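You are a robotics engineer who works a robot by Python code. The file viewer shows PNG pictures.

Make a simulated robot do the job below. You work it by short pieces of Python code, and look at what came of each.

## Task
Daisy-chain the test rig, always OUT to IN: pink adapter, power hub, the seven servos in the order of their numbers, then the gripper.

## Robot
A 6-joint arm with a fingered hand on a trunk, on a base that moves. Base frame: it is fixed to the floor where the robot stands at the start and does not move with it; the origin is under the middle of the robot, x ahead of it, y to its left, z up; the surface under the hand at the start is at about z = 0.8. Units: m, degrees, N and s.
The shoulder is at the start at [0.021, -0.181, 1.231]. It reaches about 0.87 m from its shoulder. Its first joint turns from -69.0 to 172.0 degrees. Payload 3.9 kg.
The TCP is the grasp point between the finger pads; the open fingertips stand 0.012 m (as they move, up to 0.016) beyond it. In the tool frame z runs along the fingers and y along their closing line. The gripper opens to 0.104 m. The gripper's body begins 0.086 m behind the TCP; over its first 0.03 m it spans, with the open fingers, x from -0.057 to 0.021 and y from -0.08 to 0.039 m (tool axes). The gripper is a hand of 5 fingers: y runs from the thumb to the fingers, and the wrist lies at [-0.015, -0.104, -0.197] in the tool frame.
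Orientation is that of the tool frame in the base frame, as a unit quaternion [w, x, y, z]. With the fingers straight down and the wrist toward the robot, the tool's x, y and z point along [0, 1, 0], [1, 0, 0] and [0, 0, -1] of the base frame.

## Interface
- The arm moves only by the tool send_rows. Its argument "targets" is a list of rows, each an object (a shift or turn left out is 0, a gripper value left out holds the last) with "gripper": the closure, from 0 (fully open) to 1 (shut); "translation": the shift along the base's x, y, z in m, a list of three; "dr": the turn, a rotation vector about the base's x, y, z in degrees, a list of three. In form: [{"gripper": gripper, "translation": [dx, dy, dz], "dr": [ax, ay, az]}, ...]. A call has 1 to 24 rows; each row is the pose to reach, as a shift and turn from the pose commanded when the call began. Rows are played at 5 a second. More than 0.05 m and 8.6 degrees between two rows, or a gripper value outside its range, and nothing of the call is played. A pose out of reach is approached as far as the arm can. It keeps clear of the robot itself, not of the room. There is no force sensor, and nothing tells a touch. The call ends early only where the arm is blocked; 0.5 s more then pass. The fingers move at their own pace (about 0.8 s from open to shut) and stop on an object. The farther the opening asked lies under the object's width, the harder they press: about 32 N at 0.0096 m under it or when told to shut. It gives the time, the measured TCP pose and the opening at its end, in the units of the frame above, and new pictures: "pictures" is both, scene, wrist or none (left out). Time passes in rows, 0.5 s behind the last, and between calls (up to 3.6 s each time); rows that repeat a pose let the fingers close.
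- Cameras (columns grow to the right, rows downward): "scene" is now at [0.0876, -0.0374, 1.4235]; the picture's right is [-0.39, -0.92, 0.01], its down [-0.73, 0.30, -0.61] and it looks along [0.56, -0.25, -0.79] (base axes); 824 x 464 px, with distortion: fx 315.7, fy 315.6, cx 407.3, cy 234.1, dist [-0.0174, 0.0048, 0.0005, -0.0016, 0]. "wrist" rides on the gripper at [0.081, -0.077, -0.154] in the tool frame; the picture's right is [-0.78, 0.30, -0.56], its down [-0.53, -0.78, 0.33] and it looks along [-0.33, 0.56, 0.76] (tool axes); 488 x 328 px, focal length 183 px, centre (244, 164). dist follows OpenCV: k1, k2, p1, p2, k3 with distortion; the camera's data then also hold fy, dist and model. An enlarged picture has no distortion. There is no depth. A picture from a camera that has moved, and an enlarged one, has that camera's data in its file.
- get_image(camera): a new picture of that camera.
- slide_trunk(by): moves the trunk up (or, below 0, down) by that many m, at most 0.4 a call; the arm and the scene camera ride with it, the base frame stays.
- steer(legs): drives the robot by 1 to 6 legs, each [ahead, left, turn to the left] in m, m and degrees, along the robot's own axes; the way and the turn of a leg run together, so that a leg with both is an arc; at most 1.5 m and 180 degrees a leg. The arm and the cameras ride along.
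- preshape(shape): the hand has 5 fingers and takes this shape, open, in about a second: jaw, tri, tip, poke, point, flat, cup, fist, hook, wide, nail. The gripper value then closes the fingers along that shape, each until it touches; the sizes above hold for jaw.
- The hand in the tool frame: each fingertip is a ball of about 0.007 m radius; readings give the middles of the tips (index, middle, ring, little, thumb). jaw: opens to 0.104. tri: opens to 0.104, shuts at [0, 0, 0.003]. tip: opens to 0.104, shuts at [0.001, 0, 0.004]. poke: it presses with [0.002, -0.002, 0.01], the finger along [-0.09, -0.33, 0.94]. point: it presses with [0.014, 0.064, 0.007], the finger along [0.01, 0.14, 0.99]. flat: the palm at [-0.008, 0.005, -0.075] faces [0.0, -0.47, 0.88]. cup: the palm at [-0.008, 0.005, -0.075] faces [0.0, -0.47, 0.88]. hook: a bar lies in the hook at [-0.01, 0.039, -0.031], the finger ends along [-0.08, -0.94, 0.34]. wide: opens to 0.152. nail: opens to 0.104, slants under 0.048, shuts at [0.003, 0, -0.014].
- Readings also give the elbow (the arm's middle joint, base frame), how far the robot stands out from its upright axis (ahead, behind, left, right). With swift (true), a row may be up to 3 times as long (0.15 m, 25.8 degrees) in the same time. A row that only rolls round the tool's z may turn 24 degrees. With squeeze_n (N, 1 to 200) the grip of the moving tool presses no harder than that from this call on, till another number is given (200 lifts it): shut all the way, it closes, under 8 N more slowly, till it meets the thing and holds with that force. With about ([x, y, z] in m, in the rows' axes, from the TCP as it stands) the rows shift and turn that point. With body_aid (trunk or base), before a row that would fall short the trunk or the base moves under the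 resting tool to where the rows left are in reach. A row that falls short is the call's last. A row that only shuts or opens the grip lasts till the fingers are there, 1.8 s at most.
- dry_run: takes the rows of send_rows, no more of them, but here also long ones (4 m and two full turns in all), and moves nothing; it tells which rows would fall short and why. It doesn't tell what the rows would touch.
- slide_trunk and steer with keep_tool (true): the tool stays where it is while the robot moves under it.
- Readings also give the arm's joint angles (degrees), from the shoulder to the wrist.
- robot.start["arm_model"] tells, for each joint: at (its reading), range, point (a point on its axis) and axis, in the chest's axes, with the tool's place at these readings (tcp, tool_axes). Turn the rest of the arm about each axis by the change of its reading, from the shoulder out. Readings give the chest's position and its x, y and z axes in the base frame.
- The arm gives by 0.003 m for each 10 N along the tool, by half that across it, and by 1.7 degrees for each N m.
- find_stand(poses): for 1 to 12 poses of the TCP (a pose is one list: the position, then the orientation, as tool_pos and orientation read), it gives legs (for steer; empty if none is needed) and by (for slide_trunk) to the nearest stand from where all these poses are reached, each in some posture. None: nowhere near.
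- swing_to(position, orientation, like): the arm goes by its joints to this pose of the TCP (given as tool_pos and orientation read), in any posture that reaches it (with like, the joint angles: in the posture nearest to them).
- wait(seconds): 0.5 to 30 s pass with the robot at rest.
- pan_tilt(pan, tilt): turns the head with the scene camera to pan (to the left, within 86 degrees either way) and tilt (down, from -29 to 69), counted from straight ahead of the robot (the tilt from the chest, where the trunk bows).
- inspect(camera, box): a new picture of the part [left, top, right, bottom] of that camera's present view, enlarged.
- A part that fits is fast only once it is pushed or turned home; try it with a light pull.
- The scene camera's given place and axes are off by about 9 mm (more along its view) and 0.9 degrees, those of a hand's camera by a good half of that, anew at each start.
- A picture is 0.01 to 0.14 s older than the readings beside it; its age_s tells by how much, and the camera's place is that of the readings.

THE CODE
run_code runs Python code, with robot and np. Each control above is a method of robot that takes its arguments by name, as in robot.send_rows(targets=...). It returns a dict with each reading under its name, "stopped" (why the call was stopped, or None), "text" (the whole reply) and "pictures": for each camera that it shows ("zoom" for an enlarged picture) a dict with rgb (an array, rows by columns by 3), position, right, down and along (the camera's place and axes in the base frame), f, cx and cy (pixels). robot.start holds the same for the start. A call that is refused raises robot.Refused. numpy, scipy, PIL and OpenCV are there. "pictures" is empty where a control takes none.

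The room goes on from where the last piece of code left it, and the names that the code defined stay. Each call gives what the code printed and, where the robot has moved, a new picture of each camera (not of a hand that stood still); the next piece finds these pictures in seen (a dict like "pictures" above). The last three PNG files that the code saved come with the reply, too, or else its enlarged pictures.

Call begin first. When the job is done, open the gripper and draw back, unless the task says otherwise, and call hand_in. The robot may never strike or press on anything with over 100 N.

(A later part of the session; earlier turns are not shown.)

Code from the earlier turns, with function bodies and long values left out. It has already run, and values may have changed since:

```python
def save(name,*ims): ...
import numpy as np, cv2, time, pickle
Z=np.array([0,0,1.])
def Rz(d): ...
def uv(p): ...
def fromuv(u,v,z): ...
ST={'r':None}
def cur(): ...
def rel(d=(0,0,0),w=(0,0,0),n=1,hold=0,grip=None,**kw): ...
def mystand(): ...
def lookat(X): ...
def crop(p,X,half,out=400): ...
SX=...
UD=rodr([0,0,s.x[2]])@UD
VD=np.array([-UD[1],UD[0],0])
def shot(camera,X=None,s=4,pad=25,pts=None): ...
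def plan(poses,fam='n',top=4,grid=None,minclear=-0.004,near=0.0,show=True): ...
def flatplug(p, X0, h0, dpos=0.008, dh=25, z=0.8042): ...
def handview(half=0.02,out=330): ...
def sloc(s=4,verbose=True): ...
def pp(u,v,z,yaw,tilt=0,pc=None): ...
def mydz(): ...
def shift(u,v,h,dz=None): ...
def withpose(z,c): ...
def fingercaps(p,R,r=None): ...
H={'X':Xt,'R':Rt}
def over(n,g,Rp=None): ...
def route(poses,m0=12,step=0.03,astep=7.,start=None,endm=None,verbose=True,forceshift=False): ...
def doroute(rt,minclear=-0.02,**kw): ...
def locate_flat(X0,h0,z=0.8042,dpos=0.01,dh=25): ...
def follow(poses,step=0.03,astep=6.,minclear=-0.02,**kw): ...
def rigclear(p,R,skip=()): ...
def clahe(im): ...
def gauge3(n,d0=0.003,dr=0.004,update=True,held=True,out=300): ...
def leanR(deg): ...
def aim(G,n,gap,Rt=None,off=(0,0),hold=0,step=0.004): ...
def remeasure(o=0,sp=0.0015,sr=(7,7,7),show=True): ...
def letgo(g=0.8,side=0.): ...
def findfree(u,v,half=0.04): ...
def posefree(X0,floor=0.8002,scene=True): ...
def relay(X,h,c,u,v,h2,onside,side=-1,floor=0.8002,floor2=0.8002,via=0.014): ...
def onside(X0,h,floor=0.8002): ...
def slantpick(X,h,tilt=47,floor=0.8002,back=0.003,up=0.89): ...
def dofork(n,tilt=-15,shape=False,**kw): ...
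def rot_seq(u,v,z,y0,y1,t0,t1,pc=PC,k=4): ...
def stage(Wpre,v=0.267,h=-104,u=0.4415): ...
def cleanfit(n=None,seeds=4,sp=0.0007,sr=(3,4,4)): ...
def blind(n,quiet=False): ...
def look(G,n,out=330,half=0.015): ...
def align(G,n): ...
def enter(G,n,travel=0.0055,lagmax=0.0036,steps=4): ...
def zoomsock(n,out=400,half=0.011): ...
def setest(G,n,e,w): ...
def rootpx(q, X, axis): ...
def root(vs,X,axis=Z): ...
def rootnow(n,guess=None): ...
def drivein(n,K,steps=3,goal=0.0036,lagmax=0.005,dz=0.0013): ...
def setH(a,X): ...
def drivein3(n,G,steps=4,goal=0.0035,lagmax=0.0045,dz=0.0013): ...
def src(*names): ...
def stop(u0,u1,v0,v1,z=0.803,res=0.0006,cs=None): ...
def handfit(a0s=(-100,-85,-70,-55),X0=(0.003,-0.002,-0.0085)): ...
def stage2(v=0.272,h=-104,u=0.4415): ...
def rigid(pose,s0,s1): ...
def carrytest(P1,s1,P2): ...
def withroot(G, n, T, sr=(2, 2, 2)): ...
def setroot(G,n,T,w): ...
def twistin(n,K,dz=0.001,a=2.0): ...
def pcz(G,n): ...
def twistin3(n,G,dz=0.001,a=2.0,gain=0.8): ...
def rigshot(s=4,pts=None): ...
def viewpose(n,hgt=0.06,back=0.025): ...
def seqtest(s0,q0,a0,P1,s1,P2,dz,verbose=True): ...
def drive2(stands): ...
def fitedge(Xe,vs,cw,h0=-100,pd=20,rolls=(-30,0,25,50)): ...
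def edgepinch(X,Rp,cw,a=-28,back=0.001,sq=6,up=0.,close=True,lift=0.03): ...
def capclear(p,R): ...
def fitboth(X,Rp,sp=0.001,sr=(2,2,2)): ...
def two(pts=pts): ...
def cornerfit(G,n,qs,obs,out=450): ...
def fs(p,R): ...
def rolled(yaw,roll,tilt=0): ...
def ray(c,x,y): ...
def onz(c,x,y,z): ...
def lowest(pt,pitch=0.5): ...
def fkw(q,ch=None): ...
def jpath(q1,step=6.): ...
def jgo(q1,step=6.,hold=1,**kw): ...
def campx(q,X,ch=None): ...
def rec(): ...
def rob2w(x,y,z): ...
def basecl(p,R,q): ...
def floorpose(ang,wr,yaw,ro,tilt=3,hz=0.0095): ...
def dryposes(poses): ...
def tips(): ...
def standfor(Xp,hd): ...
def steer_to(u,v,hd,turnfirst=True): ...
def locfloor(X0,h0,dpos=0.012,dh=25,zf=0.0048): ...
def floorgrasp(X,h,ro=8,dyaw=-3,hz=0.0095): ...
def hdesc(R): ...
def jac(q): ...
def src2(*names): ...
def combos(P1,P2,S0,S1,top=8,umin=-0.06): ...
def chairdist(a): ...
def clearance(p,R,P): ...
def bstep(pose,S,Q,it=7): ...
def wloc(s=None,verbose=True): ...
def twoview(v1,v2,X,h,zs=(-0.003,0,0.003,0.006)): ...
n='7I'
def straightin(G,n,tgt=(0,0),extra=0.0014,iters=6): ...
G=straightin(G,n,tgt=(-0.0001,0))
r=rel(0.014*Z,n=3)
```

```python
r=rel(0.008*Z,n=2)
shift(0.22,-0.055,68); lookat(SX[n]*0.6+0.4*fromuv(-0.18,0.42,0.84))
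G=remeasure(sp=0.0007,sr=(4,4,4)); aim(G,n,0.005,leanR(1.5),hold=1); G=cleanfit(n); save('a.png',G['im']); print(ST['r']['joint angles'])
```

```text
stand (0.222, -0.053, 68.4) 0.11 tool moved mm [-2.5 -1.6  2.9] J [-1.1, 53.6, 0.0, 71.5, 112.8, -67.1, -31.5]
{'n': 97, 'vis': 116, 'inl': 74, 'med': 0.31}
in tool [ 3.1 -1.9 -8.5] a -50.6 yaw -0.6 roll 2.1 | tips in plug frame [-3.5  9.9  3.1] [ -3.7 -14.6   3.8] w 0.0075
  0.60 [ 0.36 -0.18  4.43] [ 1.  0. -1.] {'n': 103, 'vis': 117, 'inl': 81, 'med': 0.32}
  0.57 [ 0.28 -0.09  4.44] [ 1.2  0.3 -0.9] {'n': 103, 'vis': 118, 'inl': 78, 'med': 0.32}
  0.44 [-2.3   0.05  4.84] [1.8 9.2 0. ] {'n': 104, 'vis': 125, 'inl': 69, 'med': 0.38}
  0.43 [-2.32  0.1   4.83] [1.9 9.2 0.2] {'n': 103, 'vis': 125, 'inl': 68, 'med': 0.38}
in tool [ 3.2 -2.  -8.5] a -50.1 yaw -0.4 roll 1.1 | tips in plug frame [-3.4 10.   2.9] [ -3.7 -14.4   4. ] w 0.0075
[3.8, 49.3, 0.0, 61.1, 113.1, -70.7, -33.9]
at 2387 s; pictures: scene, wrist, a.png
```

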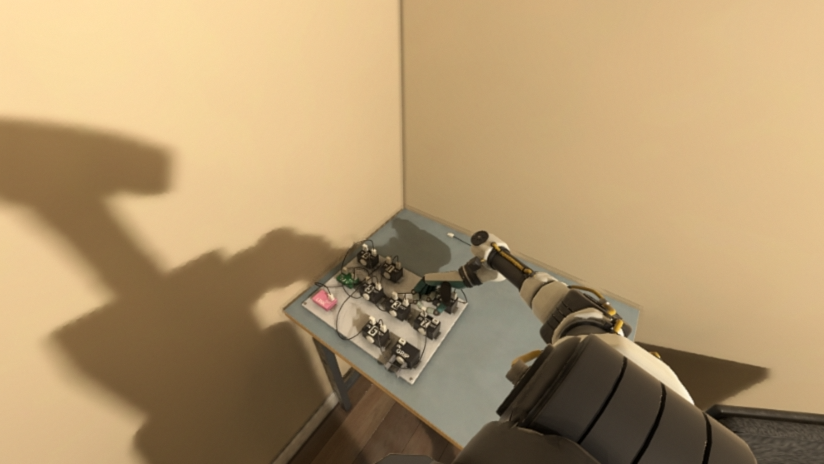

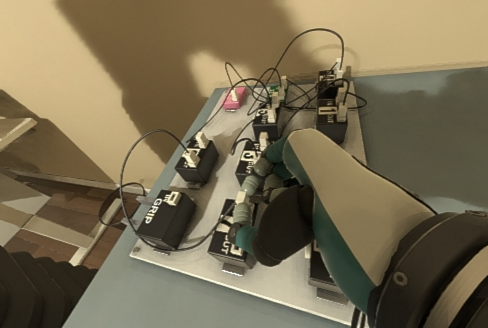

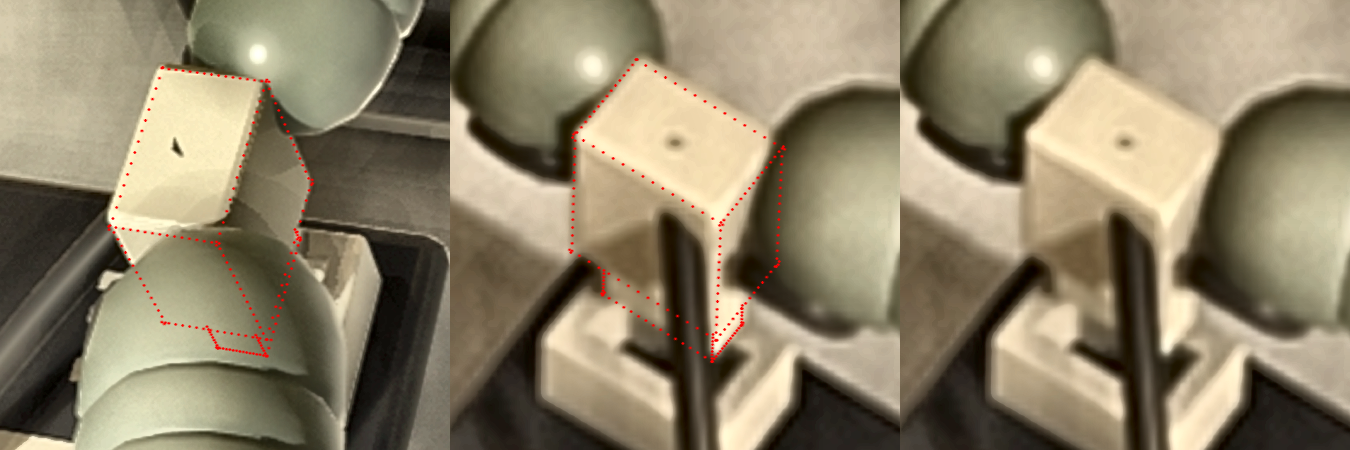

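```python
qs=[crop(v,G['X']+0.003*G['Rp'][:,0],0.015,450) for v in G['vs']]
save('b.png',np.concatenate([cv2.resize(clahe(q['rgb']),(900,900),interpolation=cv2.INTER_CUBIC) for q in qs],1))
obs=[(0,(-5.75,-3.55,6.8),(162,67),1),(0,(-5.75,3.55,6.8),(266,80),1),(0,(5.75,3.55,6.8),(226,224),1),(0,(5.75,-3.55,6.8),(108,223),1),(0,(-5.8,3.6,-6.8),(311,183),1),
(1,(-5.75,3.55,6.8),(190,58),1),(1,(-5.75,-3.55,6.8),(127,137),1),(1,(5.75,-3.55,6.8),(263,212),1),(1,(5.75,3.55,6.8),(321,135),1),(1,(-5.8,-3.6,-6.8),(125,250),1)]
HX,HR=H['X'].copy(),H['R'].copy()
G2=cornerfit(dict(G),n,qs,obs); save('a.png',G2['im'])
```

```text
[[1.0, -1.0], [-1.0, -5.0], [-6.0, 8.0], [7.0, -3.0], [1.0, 0.0], [-9.0, -0.0], [-4.0, -3.0], [7.0, 2.0], [6.0, 2.0], [1.0, 2.0]]
rot [ 1.8 -2.1  0.8]
nose [0.77 0.22 4.68]
in tool [ 3.2 -1.9 -8.8] a -51.0 yaw -2.5 roll 2.9 | tips in plug frame [-3.5  9.7  3. ] [ -2.9 -14.7   3.4] w 0.0075
at 2387 s; pictures: b.png, a.png
```

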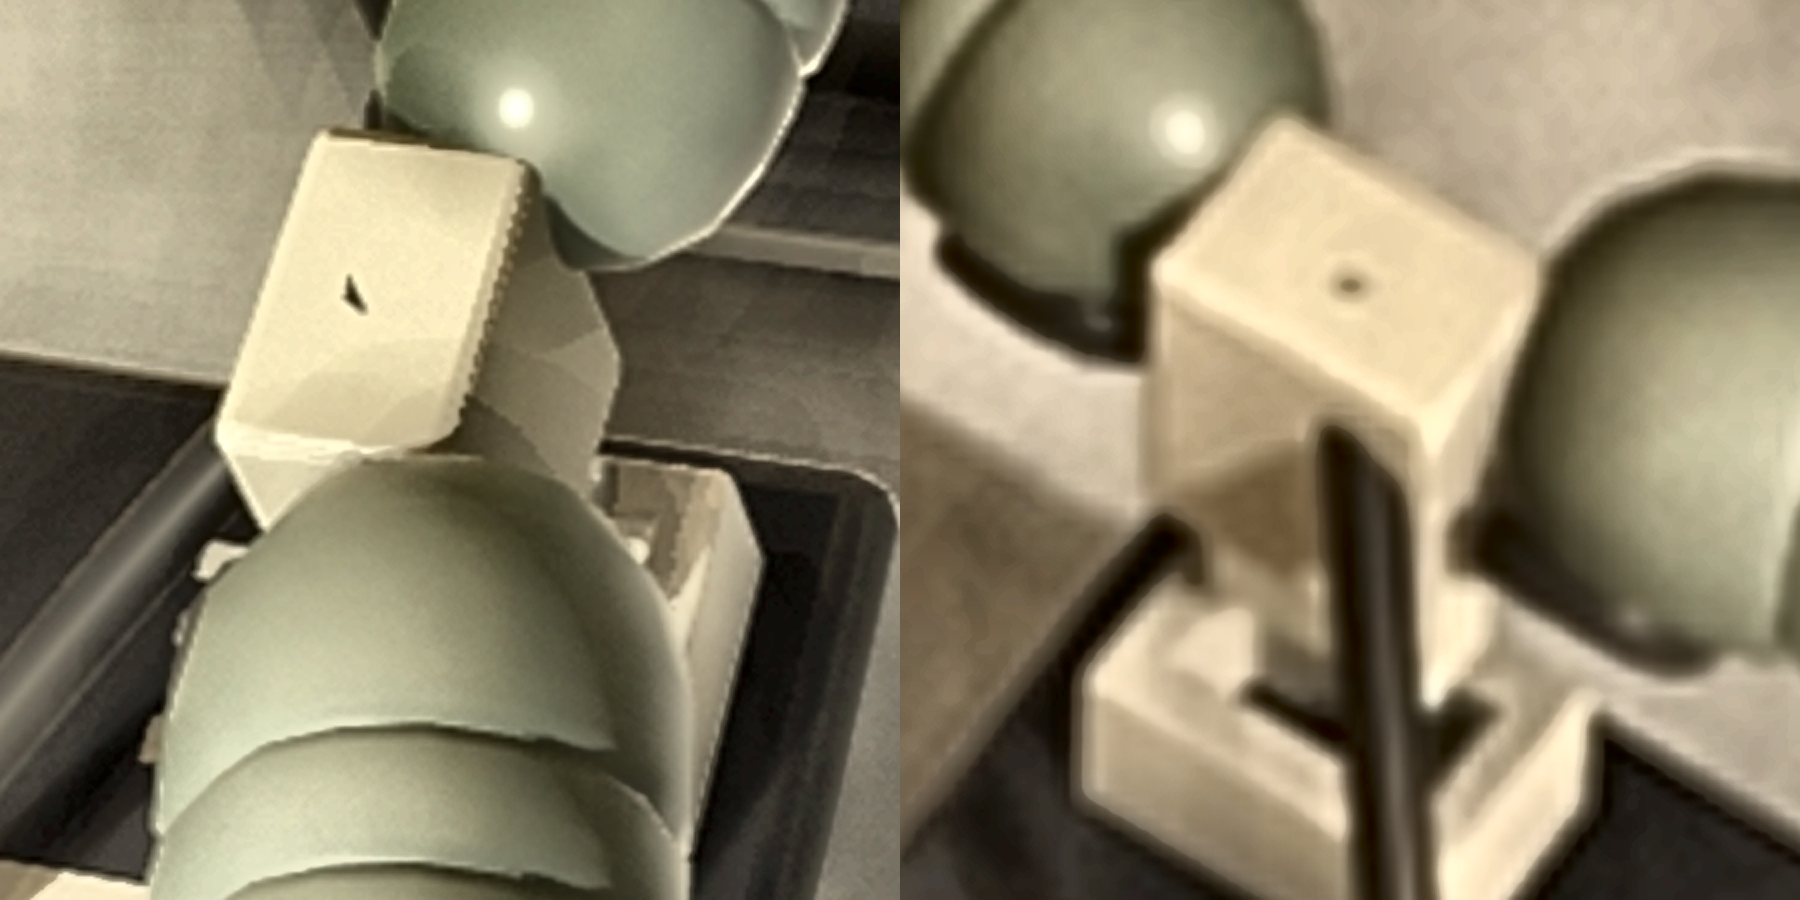

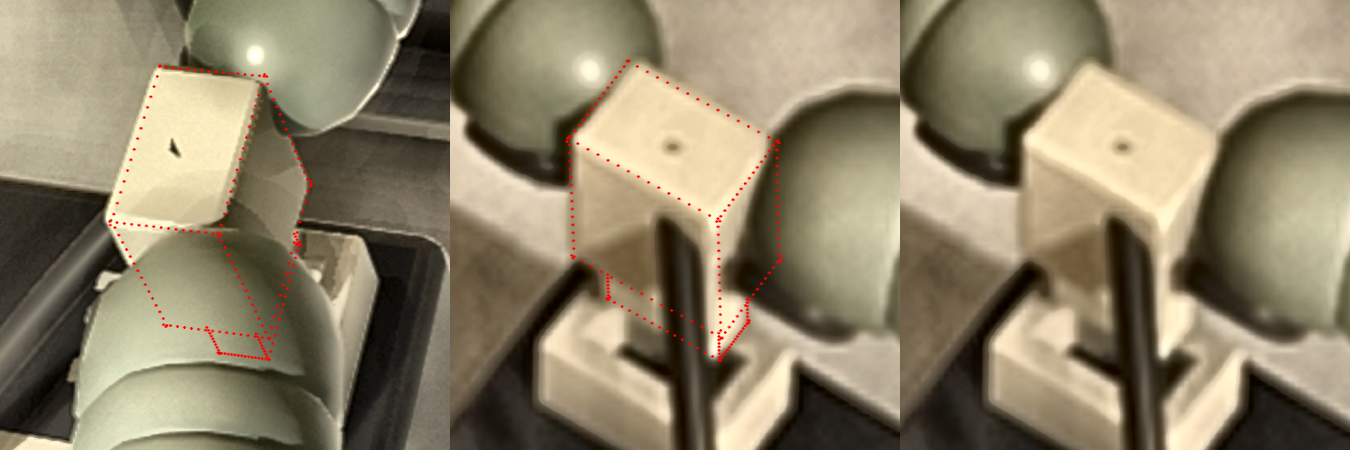

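```python
im=setest(G,n,[0.5,0.0,4.5],[1.4,-0.8,0.0])
aim(G,n,0.0026,leanR(2)); G=blind(n); G=straightin(G,n,tgt=(0,0)); save('a.png',G['im']); print(rigclear(G['p'],G['R']))
```

```text
7I nose [-0.02  0.23  2.74] rot [1.9 0.1 0. ] (8, 0.15)
7I nose [-0.4   0.27  1.82] rot [1.9 0.2 0. ] (8, 0.15)
7I nose [-0.36  0.31  1.48] rot [1.9 0.2 0. ] (8, 0.13)
7I nose [0.09 0.8  0.7 ] rot [ 1.9  0.2 -0. ] (8, 0.14)
7I nose [0.14 0.11 0.89] rot [1.9 0.2 0. ] (8, 0.14)
7I nose [ 0.03  0.   -1.  ] rot [ 1.9  0.2 -0. ] (8, 0.15)
lag 0.4
7I depth 0.8 rot [ 3.   0.6 -4.5] q 0.51 w 0.0074 pinch [ 1.9  3.1 15.8]
(-0.0005, 'palm-2I')
at 2390 s; pictures: scene, wrist, a.png
```

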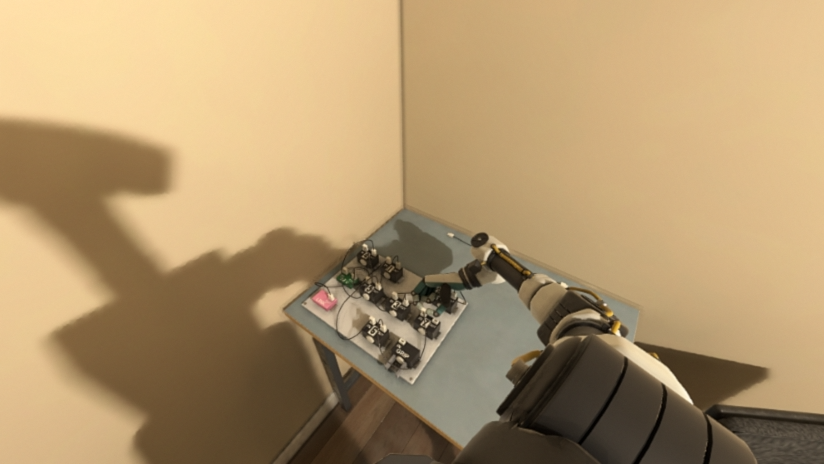

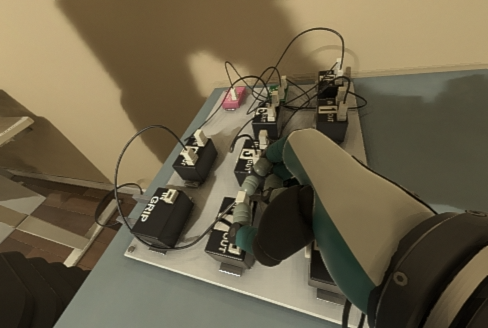

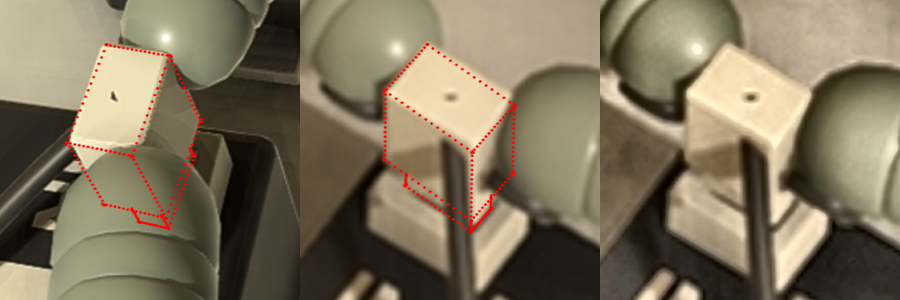

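```python
ims=[]
G=twistin3(n,G,0.0009,2,gain=0.4); ims.append(G['im'])
r=rel(grip=1.0,hold=0,squeeze_n=7)
for k in range(2):
    G=twistin3(n,G,0.0009,2,gain=0.45); ims.append(G['im'])
    if H['lag']>0.004 or ST['r']['grip_width']<0.002: break
save('a.png',np.concatenate(ims,0)); print(rigclear(G['p'],G['R']))
```

```text
7I depth 1.0 rot [1.1 1.6 1.4] q 0.65 w 0.0076 pinch [ 1.7  3.9 14.8]
     lag 0.2
7I depth 1.2 rot [ 0.2 -2.7  1.2] q 0.57 w 0.0056 pinch [ 1.5  4.4 15.3]
     lag 1.5
7I depth 1.0 rot [-0.6 -1.3  0.5] q 0.62 w 0.0057 pinch [ 1.6  4.7 14.9]
     lag 2.0
(-0.0017, 'palm-2I')
at 2394 s; pictures: scene, wrist, a.png
```

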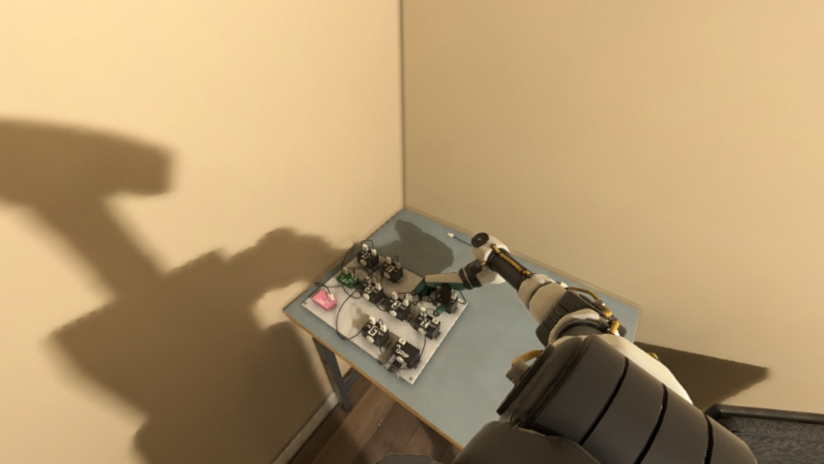

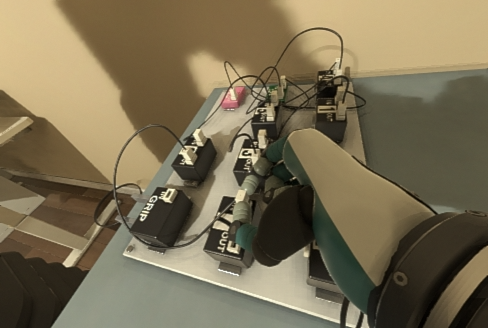

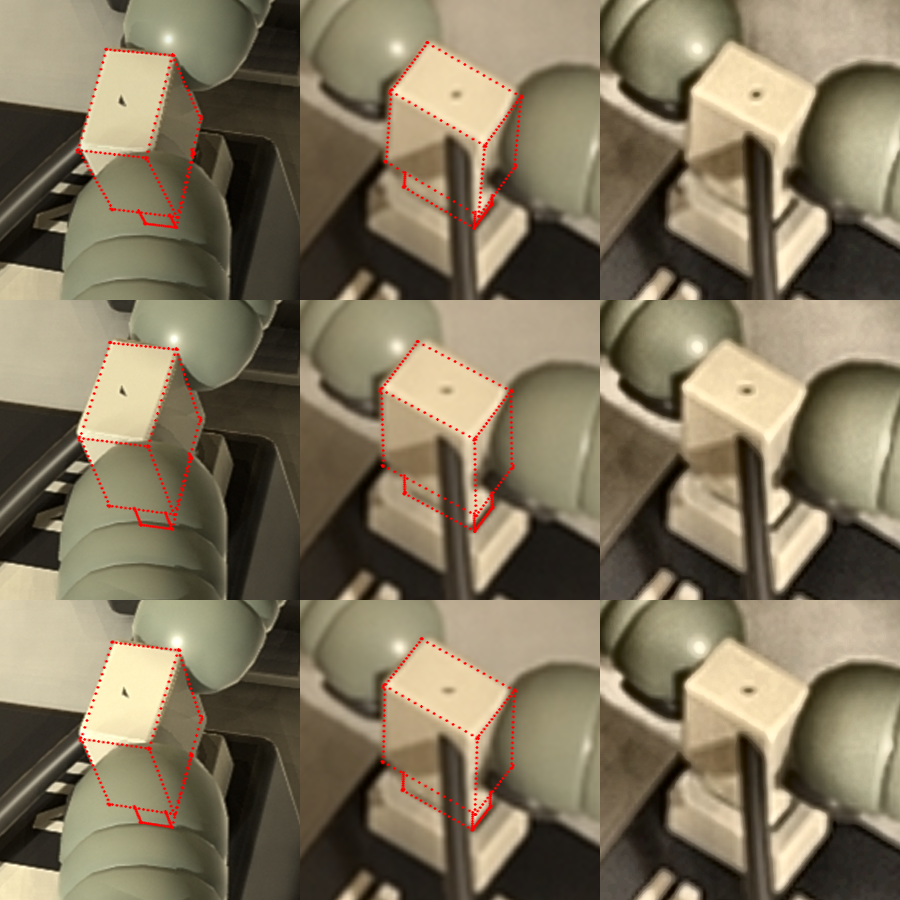

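```python
ims=[]
rel(0.0004*UD)
for k in range(3):
    G=twistin3(n,G,0.0008,2.5,gain=0.35); ims.append(G['im'])
    if H['lag']>0.0042 or ST['r']['grip_width']<0.002: break
save('a.png',np.concatenate(ims,0)); print(rigclear(G['p'],G['R']))
```

```text
7I depth 2.4 rot [1.  1.4 4.7] q 0.63 w 0.0065 pinch [ 1.8  4.1 13.3]
     lag 1.2
7I depth 2.7 rot [-0.3  0.9  4.2] q 0.70 w 0.0065 pinch [ 1.5  4.3 12.8]
     lag 1.5
7I depth 2.9 rot [-0.4  1.6  3.8] q 0.66 w 0.0062 pinch [ 1.7  4.4 12.6]
     lag 2.1
(-0.0028, 'palm-2I')
at 2398 s; pictures: scene, wrist, a.png
```

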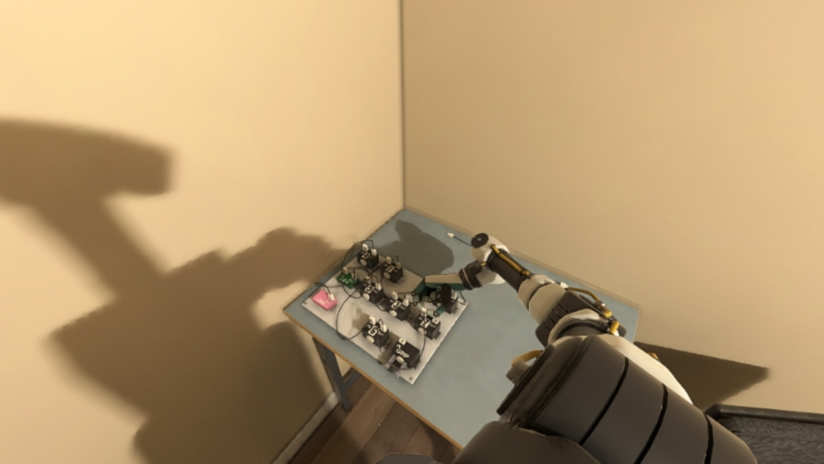

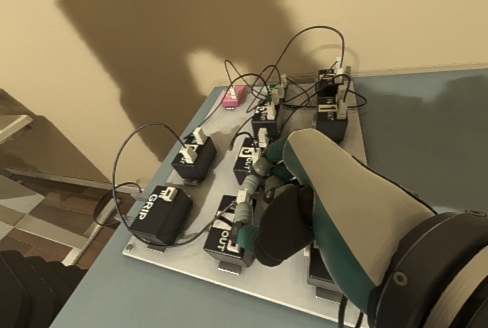

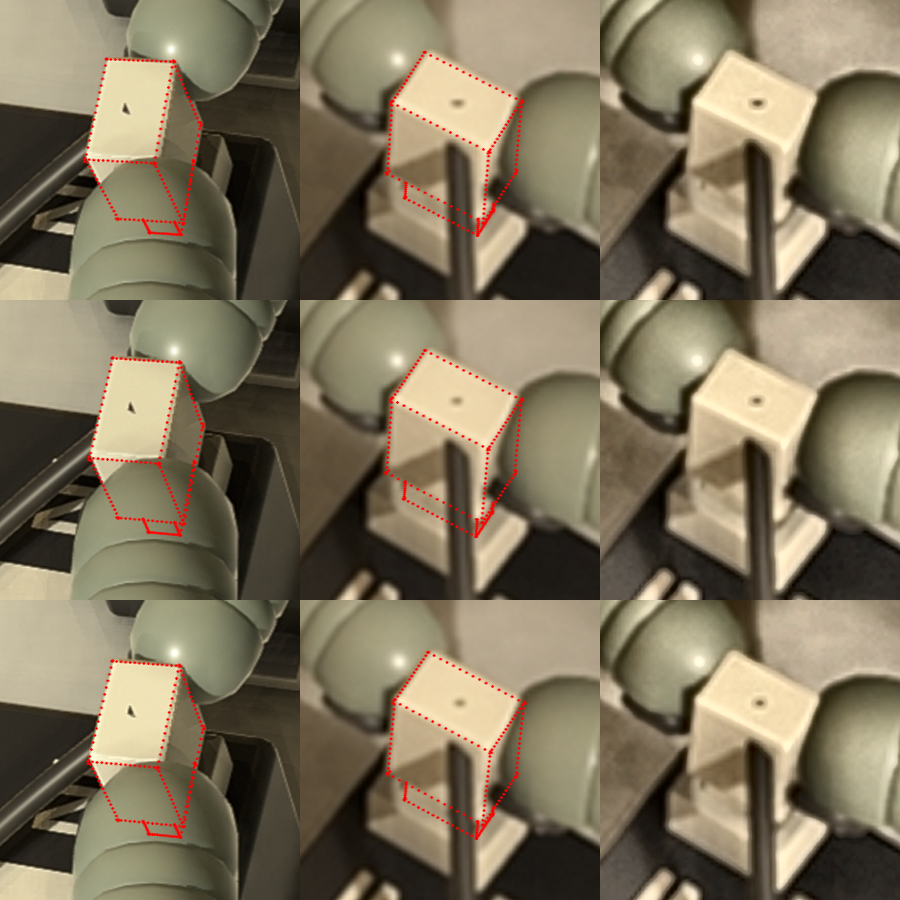

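```python
for k in range(3):
    G=twistin3(n,G,0.0008,2.5,gain=0.45)
    if G['d']>0.0035 or H['lag']>0.004 or ST['r']['grip_width']<0.002: break
save('a.png',G['im'])
if G['d']>0.003:
    letgo(0.8)
    G=gauge3(n,d0=0.0035,dr=0.002,held=False,out=330); save('a.png',G['im'])
    if G['d']>0.0022:
        im=dofork(n,start=0.0185); save('b.png',im)
```

```text
7I depth 2.9 rot [0.2 0.2 1.6] q 0.67 w 0.0062 pinch [ 1.3  4.4 12.2]
     lag 2.5
7I depth 3.3 rot [0.3 0.7 1.2] q 0.68 w 0.0066 pinch [ 2.2  3.6 11.7]
     lag 2.8
7I depth 3.4 rot [-3.   0.3  1.8] q 0.64 w 0.0069 pinch [ 2.2  3.5 10.9]
     lag 2.8
7I depth 3.4 rot [-0.2 -2.7 -2.3] q 0.65 w 0.0211 pinch [-0.9 18.3 40.9]
route [('move', 0, 6, 39)] end q [-16, 53, 0, 95, 76, -43, -14] (0.024, 'index-3O')
fork [-0.5  0.2 18. ] 0.004
    [-0.4  0.8 17.7] lag 1.6 0.0042
    [-0.8 -0.1 17.2] lag 3.2 0.0044
    [-0.5 -0.4 15.5] lag 3.5 0.0033
    [ 0.   1.2 14.6] lag 4.6 0.0039
    [ 0.3  0.8 14.3] lag 6.3 0.0056
    [ 0.4  0.5 14.3] lag 8.3 0.0044
7I depth 5.7 rot [ 1.4 -1.9  0.9] q 0.60 w 0.0221 pinch [-2.5 22.7 53.1]
at 2421 s; pictures: scene, wrist, a.png, b.png
```

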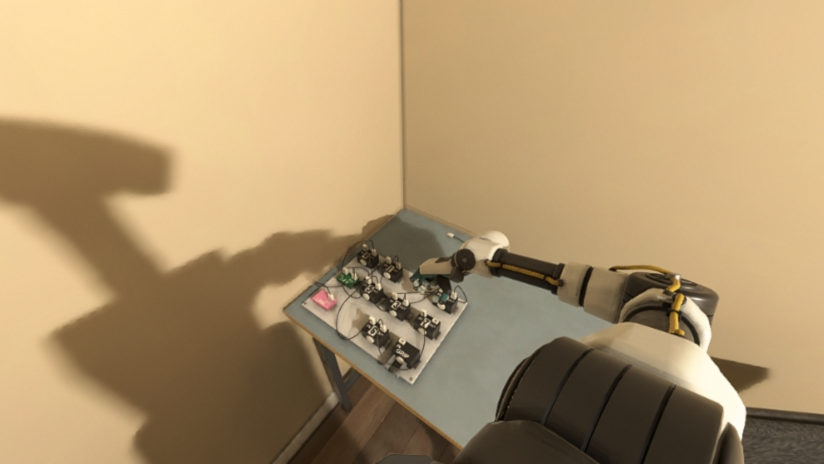

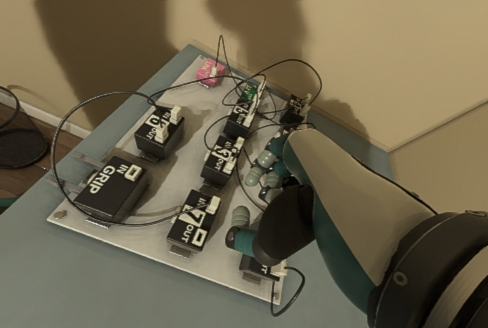

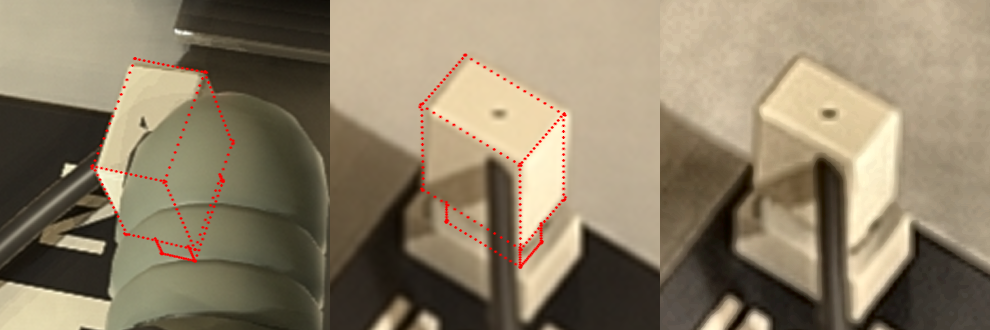

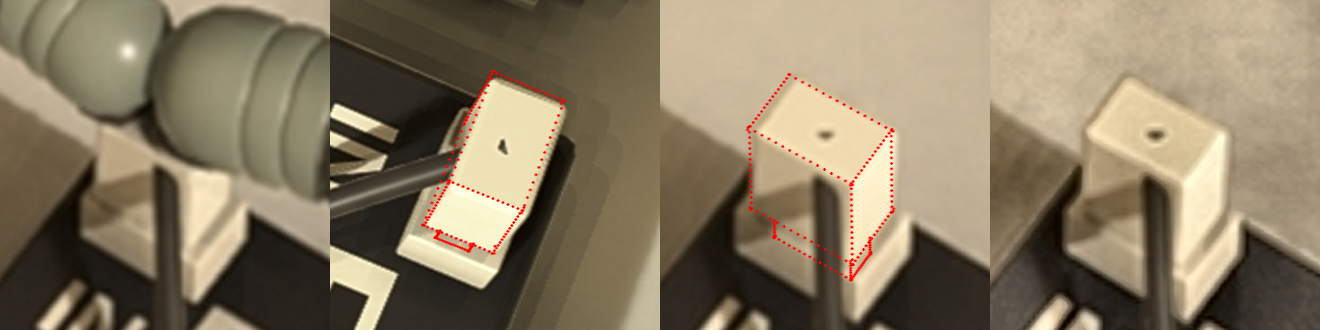

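```python
r=rel(0.07*Z,n=3)
PA=[pp(0.218,0.775,0.87,169,38),pp(0.218,0.803,0.83,169,38),pp(0.218,0.803,0.809,169,38),pp(0.225,0.70,0.809,169,38)]
for x in PA: print(rigclear(*x))
o=plan(PA,top=8,minclear=-0.02)
for a_,b_,rr in fingercaps(*PA[2]): print(np.round(uv(a_),4),np.round(uv(b_),4),rr)
print([np.round(uv(PA[2][0]+PA[2][1]@x),3) for x in ST['r']['fingertips']])
```

```text
(0.042, 'palm-bwall')
(0.014, 'palm-bwall')
(0.014, 'palm-bwall')
(0.0184, 'thumb-table')
feasible 12
   (34, (0.2, -0.04, 30.0, -0.08), [[39, 45, 0, 72, 59, -62, -77], [48, 40, 0, 54, 59, -59, -90], [48, 39, 0, 50, 60, -57, -94], [15, 50, 0, 91, 60, -49, -64]], (0.004, 'fore-chair'))
   (34, (0.16, -0.04, 30.0, -0.08), [[35, 50, 0, 72, 67, -60, -79], [46, 44, 0, 53, 65, -59, -93], [46, 43, 0, 50, 65, -57, -97], [8, 59, 0, 91, 69, -42, -65]], (0.004, 'fore-chair'))
   (33, (0.24, -0.04, 30.0, -0.08), [[43, 39, 0, 70, 52, -63, -76], [51, 35, 0, 52, 53, -58, -89], [51, 34, 0, 48, 54, -56, -92], [21, 42, 0, 90, 52, -54, -64]], (0.005, 'fore-chair'))
   (32, (0.12, -0.04, 30.0, -0.08), [[32, 56, 0, 71, 75, -58, -83], [44, 49, 0, 51, 71, -60, -97], [45, 47, 0, 47, 71, -58, -101], [0, 68, 0, 90, 82, -34, -70]], (0.009, 'fore-chair'))
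   (26, (0.08, -0.04, 30.0, -0.08), [[28, 61, 0, 68, 83, -57, -88], [44, 52, 0, 47, 76, -61, -103], [46, 50, 0, 41, 76, -60, -107], [-10, 79, 0, 87, 103, -25, -82]], (0.014, 'palm-bwall'))
   (13, (0.24, -0.04, 50.0, 0.01), [[-6, 69, 0, 72, 87, -26, -70], [16, 57, 0, 49, 87, -37, -93], [22, 55, 0, 42, 88, -38, -101], [-26, 66, 0, 84, 52, -9, -33]], (0.006, 'fore-chair'))
   (11, (0.04, -0.04, 30.0, -0.08), [[27, 65, 0, 63, 91, -56, -94], [48, 54, 0, 38, 79, -63, -111], [55, 52, 0, 26, 77, -63, -119], [-17, 87, 0, 80, 137, -24, -108]], (0.014, 'palm-bwall'))
   (8, (0.24, -0.08, 40.0, -0.08), [[37, 54, 0, 63, 66, -56, -78], [55, 47, 0, 36, 63, -55, -98], [61, 45, 0, 24, 64, -52, -107], [7, 61, 0, 85, 67, -38, -59]], (-0.011, 'fore-chair'))
[0.1988 0.8029 0.8081] [0.1798 0.8005 0.8112] 0.0075
[0.1798 0.8005 0.8112] [0.1767 0.7876 0.8278] 0.008
[0.2359 0.803  0.8097] [0.2569 0.8004 0.8129] 0.008
[0.2569 0.8004 0.8129] [0.2618 0.7813 0.8373] 0.0095
[array([0.199, 0.803, 0.808]), array([0.222, 0.791, 0.842]), array([0.225, 0.799, 0.859]), array([0.226, 0.804, 0.87 ]), array([0.236, 0.803, 0.81 ])]
at 2422 s; pictures: scene, wrist
```

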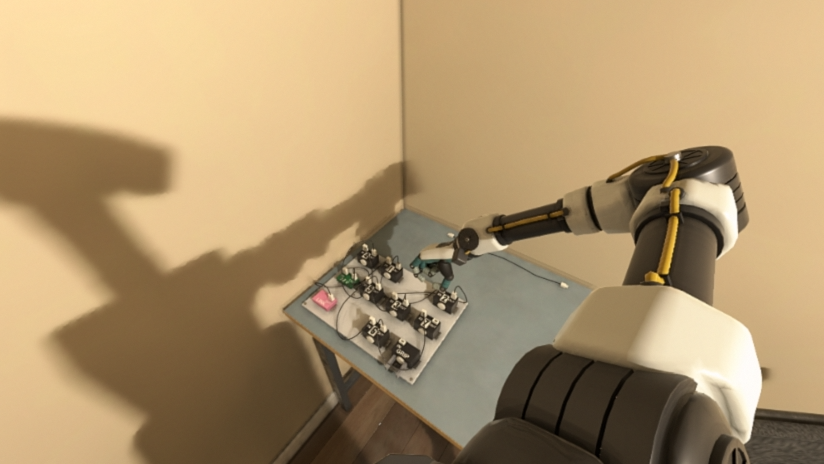

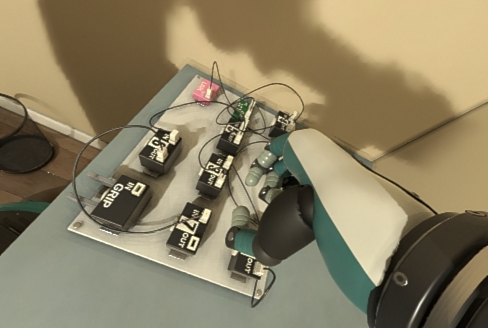

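```python
for y in (130,145,157):
  for t in (38,46):
    PA=[pp(0.218,0.775,0.87,y,t),pp(0.218,0.802,0.809,y,t),pp(0.225,0.70,0.809,y,t)]
    print('yaw',y,'tilt',t,rigclear(*PA[1]),'knuckle v',round(max(uv(b_)[1]+rr for a_,b_,rr in fingercaps(*PA[1])),4)); o=plan(PA,top=3,minclear=0.0)
```

```text
yaw 130 tilt 38 (0.0043, 'index-bwall') knuckle v 0.8316
feasible 62
   (48, (0.04, -0.04, 30.0, -0.08), [[16, 59, 0, 81, 36, -49, -23], [27, 48, 0, 65, 33, -43, -37], [-17, 72, 0, 94, 19, -33, 17]], (0.004, 'index-bwall'))
   (48, (0.12, -0.04, 30.0, -0.08), [[29, 45, 0, 81, 22, -59, -27], [35, 38, 0, 64, 20, -48, -34], [7, 48, 0, 95, 16, -53, -9]], (0.004, 'index-bwall'))
   (48, (0.08, -0.04, 30.0, -0.08), [[23, 52, 0, 82, 29, -55, -25], [31, 44, 0, 65, 26, -46, -35], [-3, 59, 0, 96, 20, -45, 0]], (0.004, 'index-bwall'))
yaw 130 tilt 46 (0.0073, 'index-bwall') knuckle v 0.8314
feasible 70
   (50, (0.04, -0.04, 30.0, -0.08), [[13, 57, 0, 83, 24, -45, -18], [23, 47, 0, 67, 21, -38, -31], [-15, 66, 0, 94, 6, -36, 16]], (0.007, 'index-bwall'))
   (49, (0.24, -0.04, 40.0, -0.08), [[25, 42, 0, 82, 4, -60, -15], [30, 37, 0, 66, -1, -47, -17], [8, 40, 0, 95, -4, -59, -2]], (0.007, 'index-bwall'))
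   (48, (0.12, -0.04, 30.0, -0.08), [[26, 42, 0, 82, 12, -55, -25], [32, 36, 0, 66, 9, -43, -31], [6, 44, 0, 95, 4, -51, -9]], (0.007, 'index-bwall'))
yaw 145 tilt 38 (0.012, 'palm-bwall') knuckle v 0.8228
feasible 49
   (48, (0.16, -0.04, 30.0, -0.08), [[31, 44, 0, 80, 35, -57, -44], [37, 38, 0, 63, 35, -48, -55], [9, 48, 0, 96, 29, -49, -28]], (0.012, 'palm-bwall'))
   (48, (0.12, -0.04, 30.0, -0.08), [[26, 51, 0, 81, 42, -53, -44], [34, 43, 0, 64, 42, -47, -57], [0, 57, 0, 96, 34, -40, -22]], (0.012, 'palm-bwall'))
   (46, (0.2, -0.04, 30.0, -0.08), [[36, 38, 0, 78, 29, -60, -45], [41, 33, 0, 61, 29, -49, -54], [16, 39, 0, 94, 24, -54, -32]], (0.012, 'palm-bwall'))
yaw 145 tilt 46 (0.0154, 'thumb-table') knuckle v 0.8225
feasible 67
   (49, (0.2, -0.04, 30.0, -0.08), [[32, 36, 0, 81, 21, -54, -44], [37, 32, 0, 65, 21, -43, -52], [14, 36, 0, 95, 13, -50, -31]], (0.016, 'thumb-table'))
   (47, (0.16, -0.04, 30.0, -0.08), [[27, 43, 0, 83, 27, -51, -42], [33, 37, 0, 67, 27, -42, -52], [7, 45, 0, 96, 17, -44, -26]], (0.016, 'thumb-table'))
   (47, (0.12, -0.04, 30.0, -0.08), [[21, 50, 0, 84, 33, -47, -40], [29, 42, 0, 68, 34, -40, -53], [-2, 54, 0, 96, 20, -37, -18]], (0.016, 'thumb-table'))
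yaw 157 tilt 38 (0.0143, 'palm-bwall') knuckle v 0.815
feasible 25
   (44, (0.16, -0.04, 30.0, -0.08), [[32, 48, 0, 78, 52, -56, -60], [39, 42, 0, 60, 52, -51, -75], [7, 54, 0, 95, 48, -43, -43]], (0.014, 'palm-bwall'))
   (44, (0.12, -0.04, 30.0, -0.08), [[27, 55, 0, 78, 60, -53, -62], [36, 46, 0, 60, 59, -50, -78], [-2, 64, 0, 95, 55, -33, -41]], (0.014, 'palm-bwall'))
   (43, (0.2, -0.04, 30.0, -0.08), [[36, 42, 0, 77, 44, -59, -60], [43, 37, 0, 59, 46, -51, -73], [14, 45, 0, 94, 41, -50, -46]], (0.014, 'palm-bwall'))
yaw 157 tilt 46 (0.0154, 'thumb-table') knuckle v 0.8148
feasible 49
   (48, (0.2, -0.04, 30.0, -0.08), [[31, 42, 0, 81, 39, -52, -59], [37, 36, 0, 65, 41, -44, -71], [11, 43, 0, 96, 31, -43, -44]], (0.016, 'thumb-table'))
   (47, (0.16, -0.04, 30.0, -0.08), [[26, 49, 0, 83, 46, -48, -58], [33, 42, 0, 66, 48, -43, -73], [3, 52, 0, 96, 36, -36, -40]], (0.016, 'thumb-table'))
   (47, (0.24, -0.04, 30.0, -0.08), [[36, 35, 0, 79, 32, -54, -60], [41, 31, 0, 62, 35, -44, -70], [17, 35, 0, 94, 26, -48, -48]], (0.016, 'thumb-table'))
at 2422 s; pictures: none, as the robot has not moved
```

```python
PA=[pp(0.218,0.765,0.875,155,42),pp(0.218,0.802,0.809,155,42),pp(0.225,0.70,0.809,155,42)]
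rt=route([pp(0.06,0.52,0.99,160,0),pp(0.18,0.66,0.92,155,25),PA[0]],tail=PA[1:],m0=14,endm=35)
```

```text
route [('shift', (0.2, -0.04, 40.0, 0.01)), ('move', 0, 17, 15)] end q [-5, 48, 0, 83, 28, -27, -30] (0.017, 'thumb-table')
at 2422 s; pictures: none, as the robot has not moved
```

```python
r=doroute(rt,hold=1,minclear=0.0); print(mystand(),mydz(),r['joint angles']); lookat(fromuv(0.05,0.6,0.8))
cs=sloc(); zz=withpose(shot('scene',fromuv(0.218,0.782,0.8042),s=6,pad=5),cs)
Xs,hs,ims_=flatplug(zz,fromuv(0.218,0.782,0.8042),-101,0.008,15)
X,h,im,c=locate_flat(Xs,hs); print(c['loc'] and c['loc']['n']); save('a.png',np.concatenate([ims_,im],1))
```

```text
stand (0.2, -0.039, 39.5) 0.013 tool moved mm [ 1.1 -4.   2. ] J [30.6, 18.9, 0.0, 101.5, 53.1, -101.5, -15.4]
(0.2, -0.039, 39.5) 0.013564356435643389 [9.2, 50.7, 0.0, 77.1, 41.3, -35.9, -45.7]
loc scene {'n': 26, 'ne': 0, 'med': 0.09, 'd': array([-1.1, -1.6, -2.2]), 'rot': 0.25}
plug [214.7 781.3 804.2] heading -100.0 {'n': 97, 'vis': 104, 'inl': 82, 'med': 0.33}
plug [214.4 781.6 804.2] heading -98.5 {'n': 78, 'vis': 103, 'inl': 57, 'med': 0.22}
None
at 2434 s; pictures: scene, wrist, a.png
```

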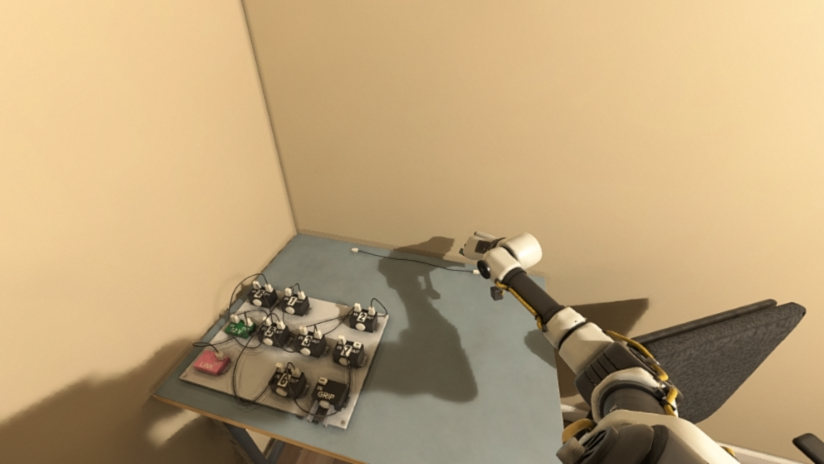

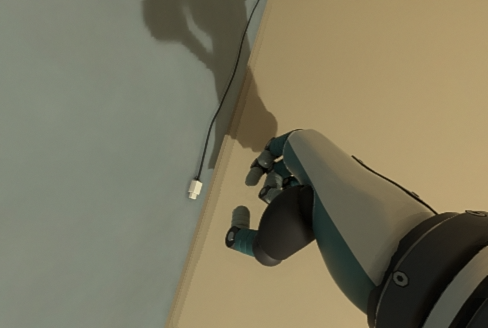

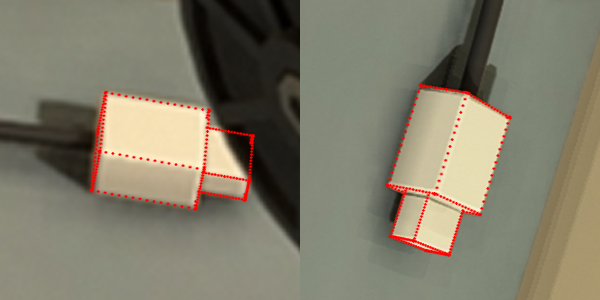

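```python
r=rel(grip=0.96,hold=2,squeeze_n=5); print(r['fingertips'][0],r['fingertips'][4])
PB=pp(0.213,0.8015,0.8095,155,42)
print('knuckle v',[round(uv(b_)[1]+rr,4) for a_,b_,rr in fingercaps(*PB)],[np.round(uv(PB[0]+PB[1]@x),3) for x in r['fingertips']])
r=follow([pp(0.213,0.795,0.84,155,42),pp(0.213,0.8015,0.822,155,42)],step=0.012,hold=1,minclear=0.0); i1=handview(half=0.035,out=400)
r=follow([PB],step=0.005,hold=1,minclear=0.0); print(uv(cur()[0]-PB[0])*1000,r['stopped']); i2=handview(half=0.035,out=400)
save('a.png',np.concatenate([i1,i2],1))
```

```text
[0.0039, 0.0089, -0.0141] [0.0027, -0.0096, -0.0161]
knuckle v [np.float64(0.8127), np.float64(0.8003), np.float64(0.7983), np.float64(0.7785)] [array([0.204, 0.803, 0.808]), array([0.214, 0.788, 0.842]), array([0.218, 0.793, 0.859]), array([0.22 , 0.797, 0.871]), array([0.222, 0.798, 0.811])]
[-0.0932 -0.3562  0.1689] None
at 2439 s; pictures: scene, wrist, a.png
```

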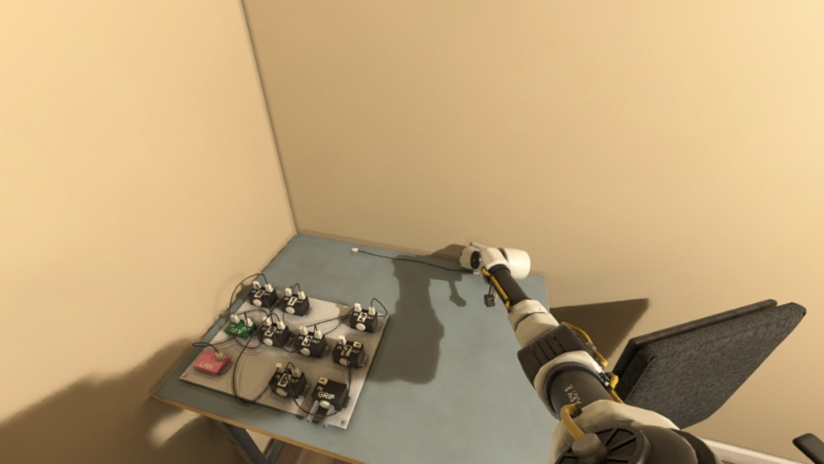

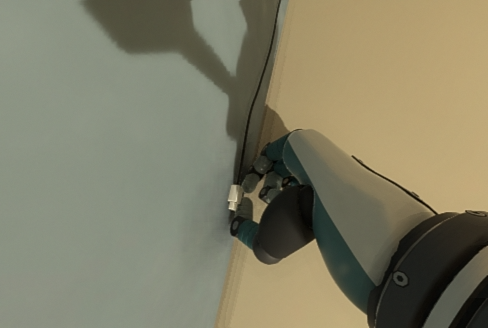

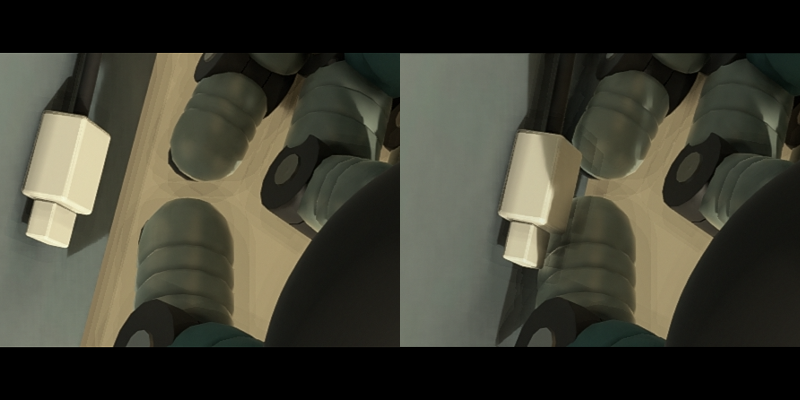

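```python
r=follow([pp(0.211,0.765,0.8095,158,42)],step=0.008,hold=0,minclear=0.0); i1=handview(half=0.035,out=400)
r=follow([pp(0.203,0.685,0.8095,160,42)],step=0.01,hold=1,minclear=0.0); i2=handview(half=0.035,out=400); print(r['joint angles'])
r=rel(0.006*VD+0.003*Z); r=rel(0.05*Z,n=3,hold=1)
save('a.png',np.concatenate([i1,i2],1))
```

```text
[-4.4, 45.9, 0.0, 86.7, 31.8, -29.3, -38.4]
at 2446 s; pictures: scene, wrist, a.png
```

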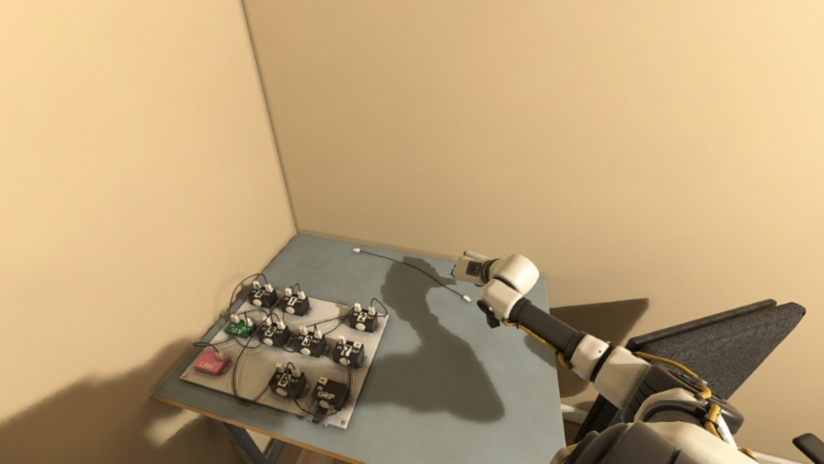

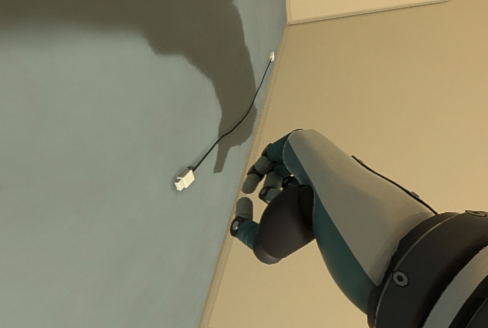

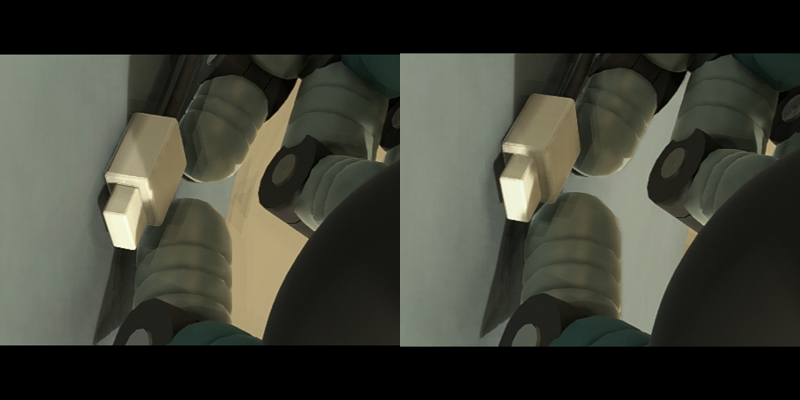

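```python
r=rel(grip=0.78,hold=0)
X,h,im,c=locate_flat(fromuv(0.2,0.668,0.8042),-122,dpos=0.012); a=uv(X); save('a.png',im)
rt=route([pp(a[0],a[1],0.90,130,20),pp(a[0],a[1],0.865,h+180,5)],tail=[pp(a[0],a[1],0.808,h+180,5),pp(a[0]+0.02,a[1]-0.05,0.88,h+190,15)],m0=12,endm=22)
```

```text
plug [197.4 671.1 804.2] heading -129.9 {'n': 88, 'vis': 103, 'inl': 67, 'med': 0.3}
route [('move', 0, 18, 14), ('shift', (0.2, -0.04, 30.0, 0.1)), ('move', 18, 18, 35)] end q [24, 13, 0, 66, -26, -80, 53] (0.024, 'thumb-table')
at 2447 s; pictures: scene, wrist, a.png
```

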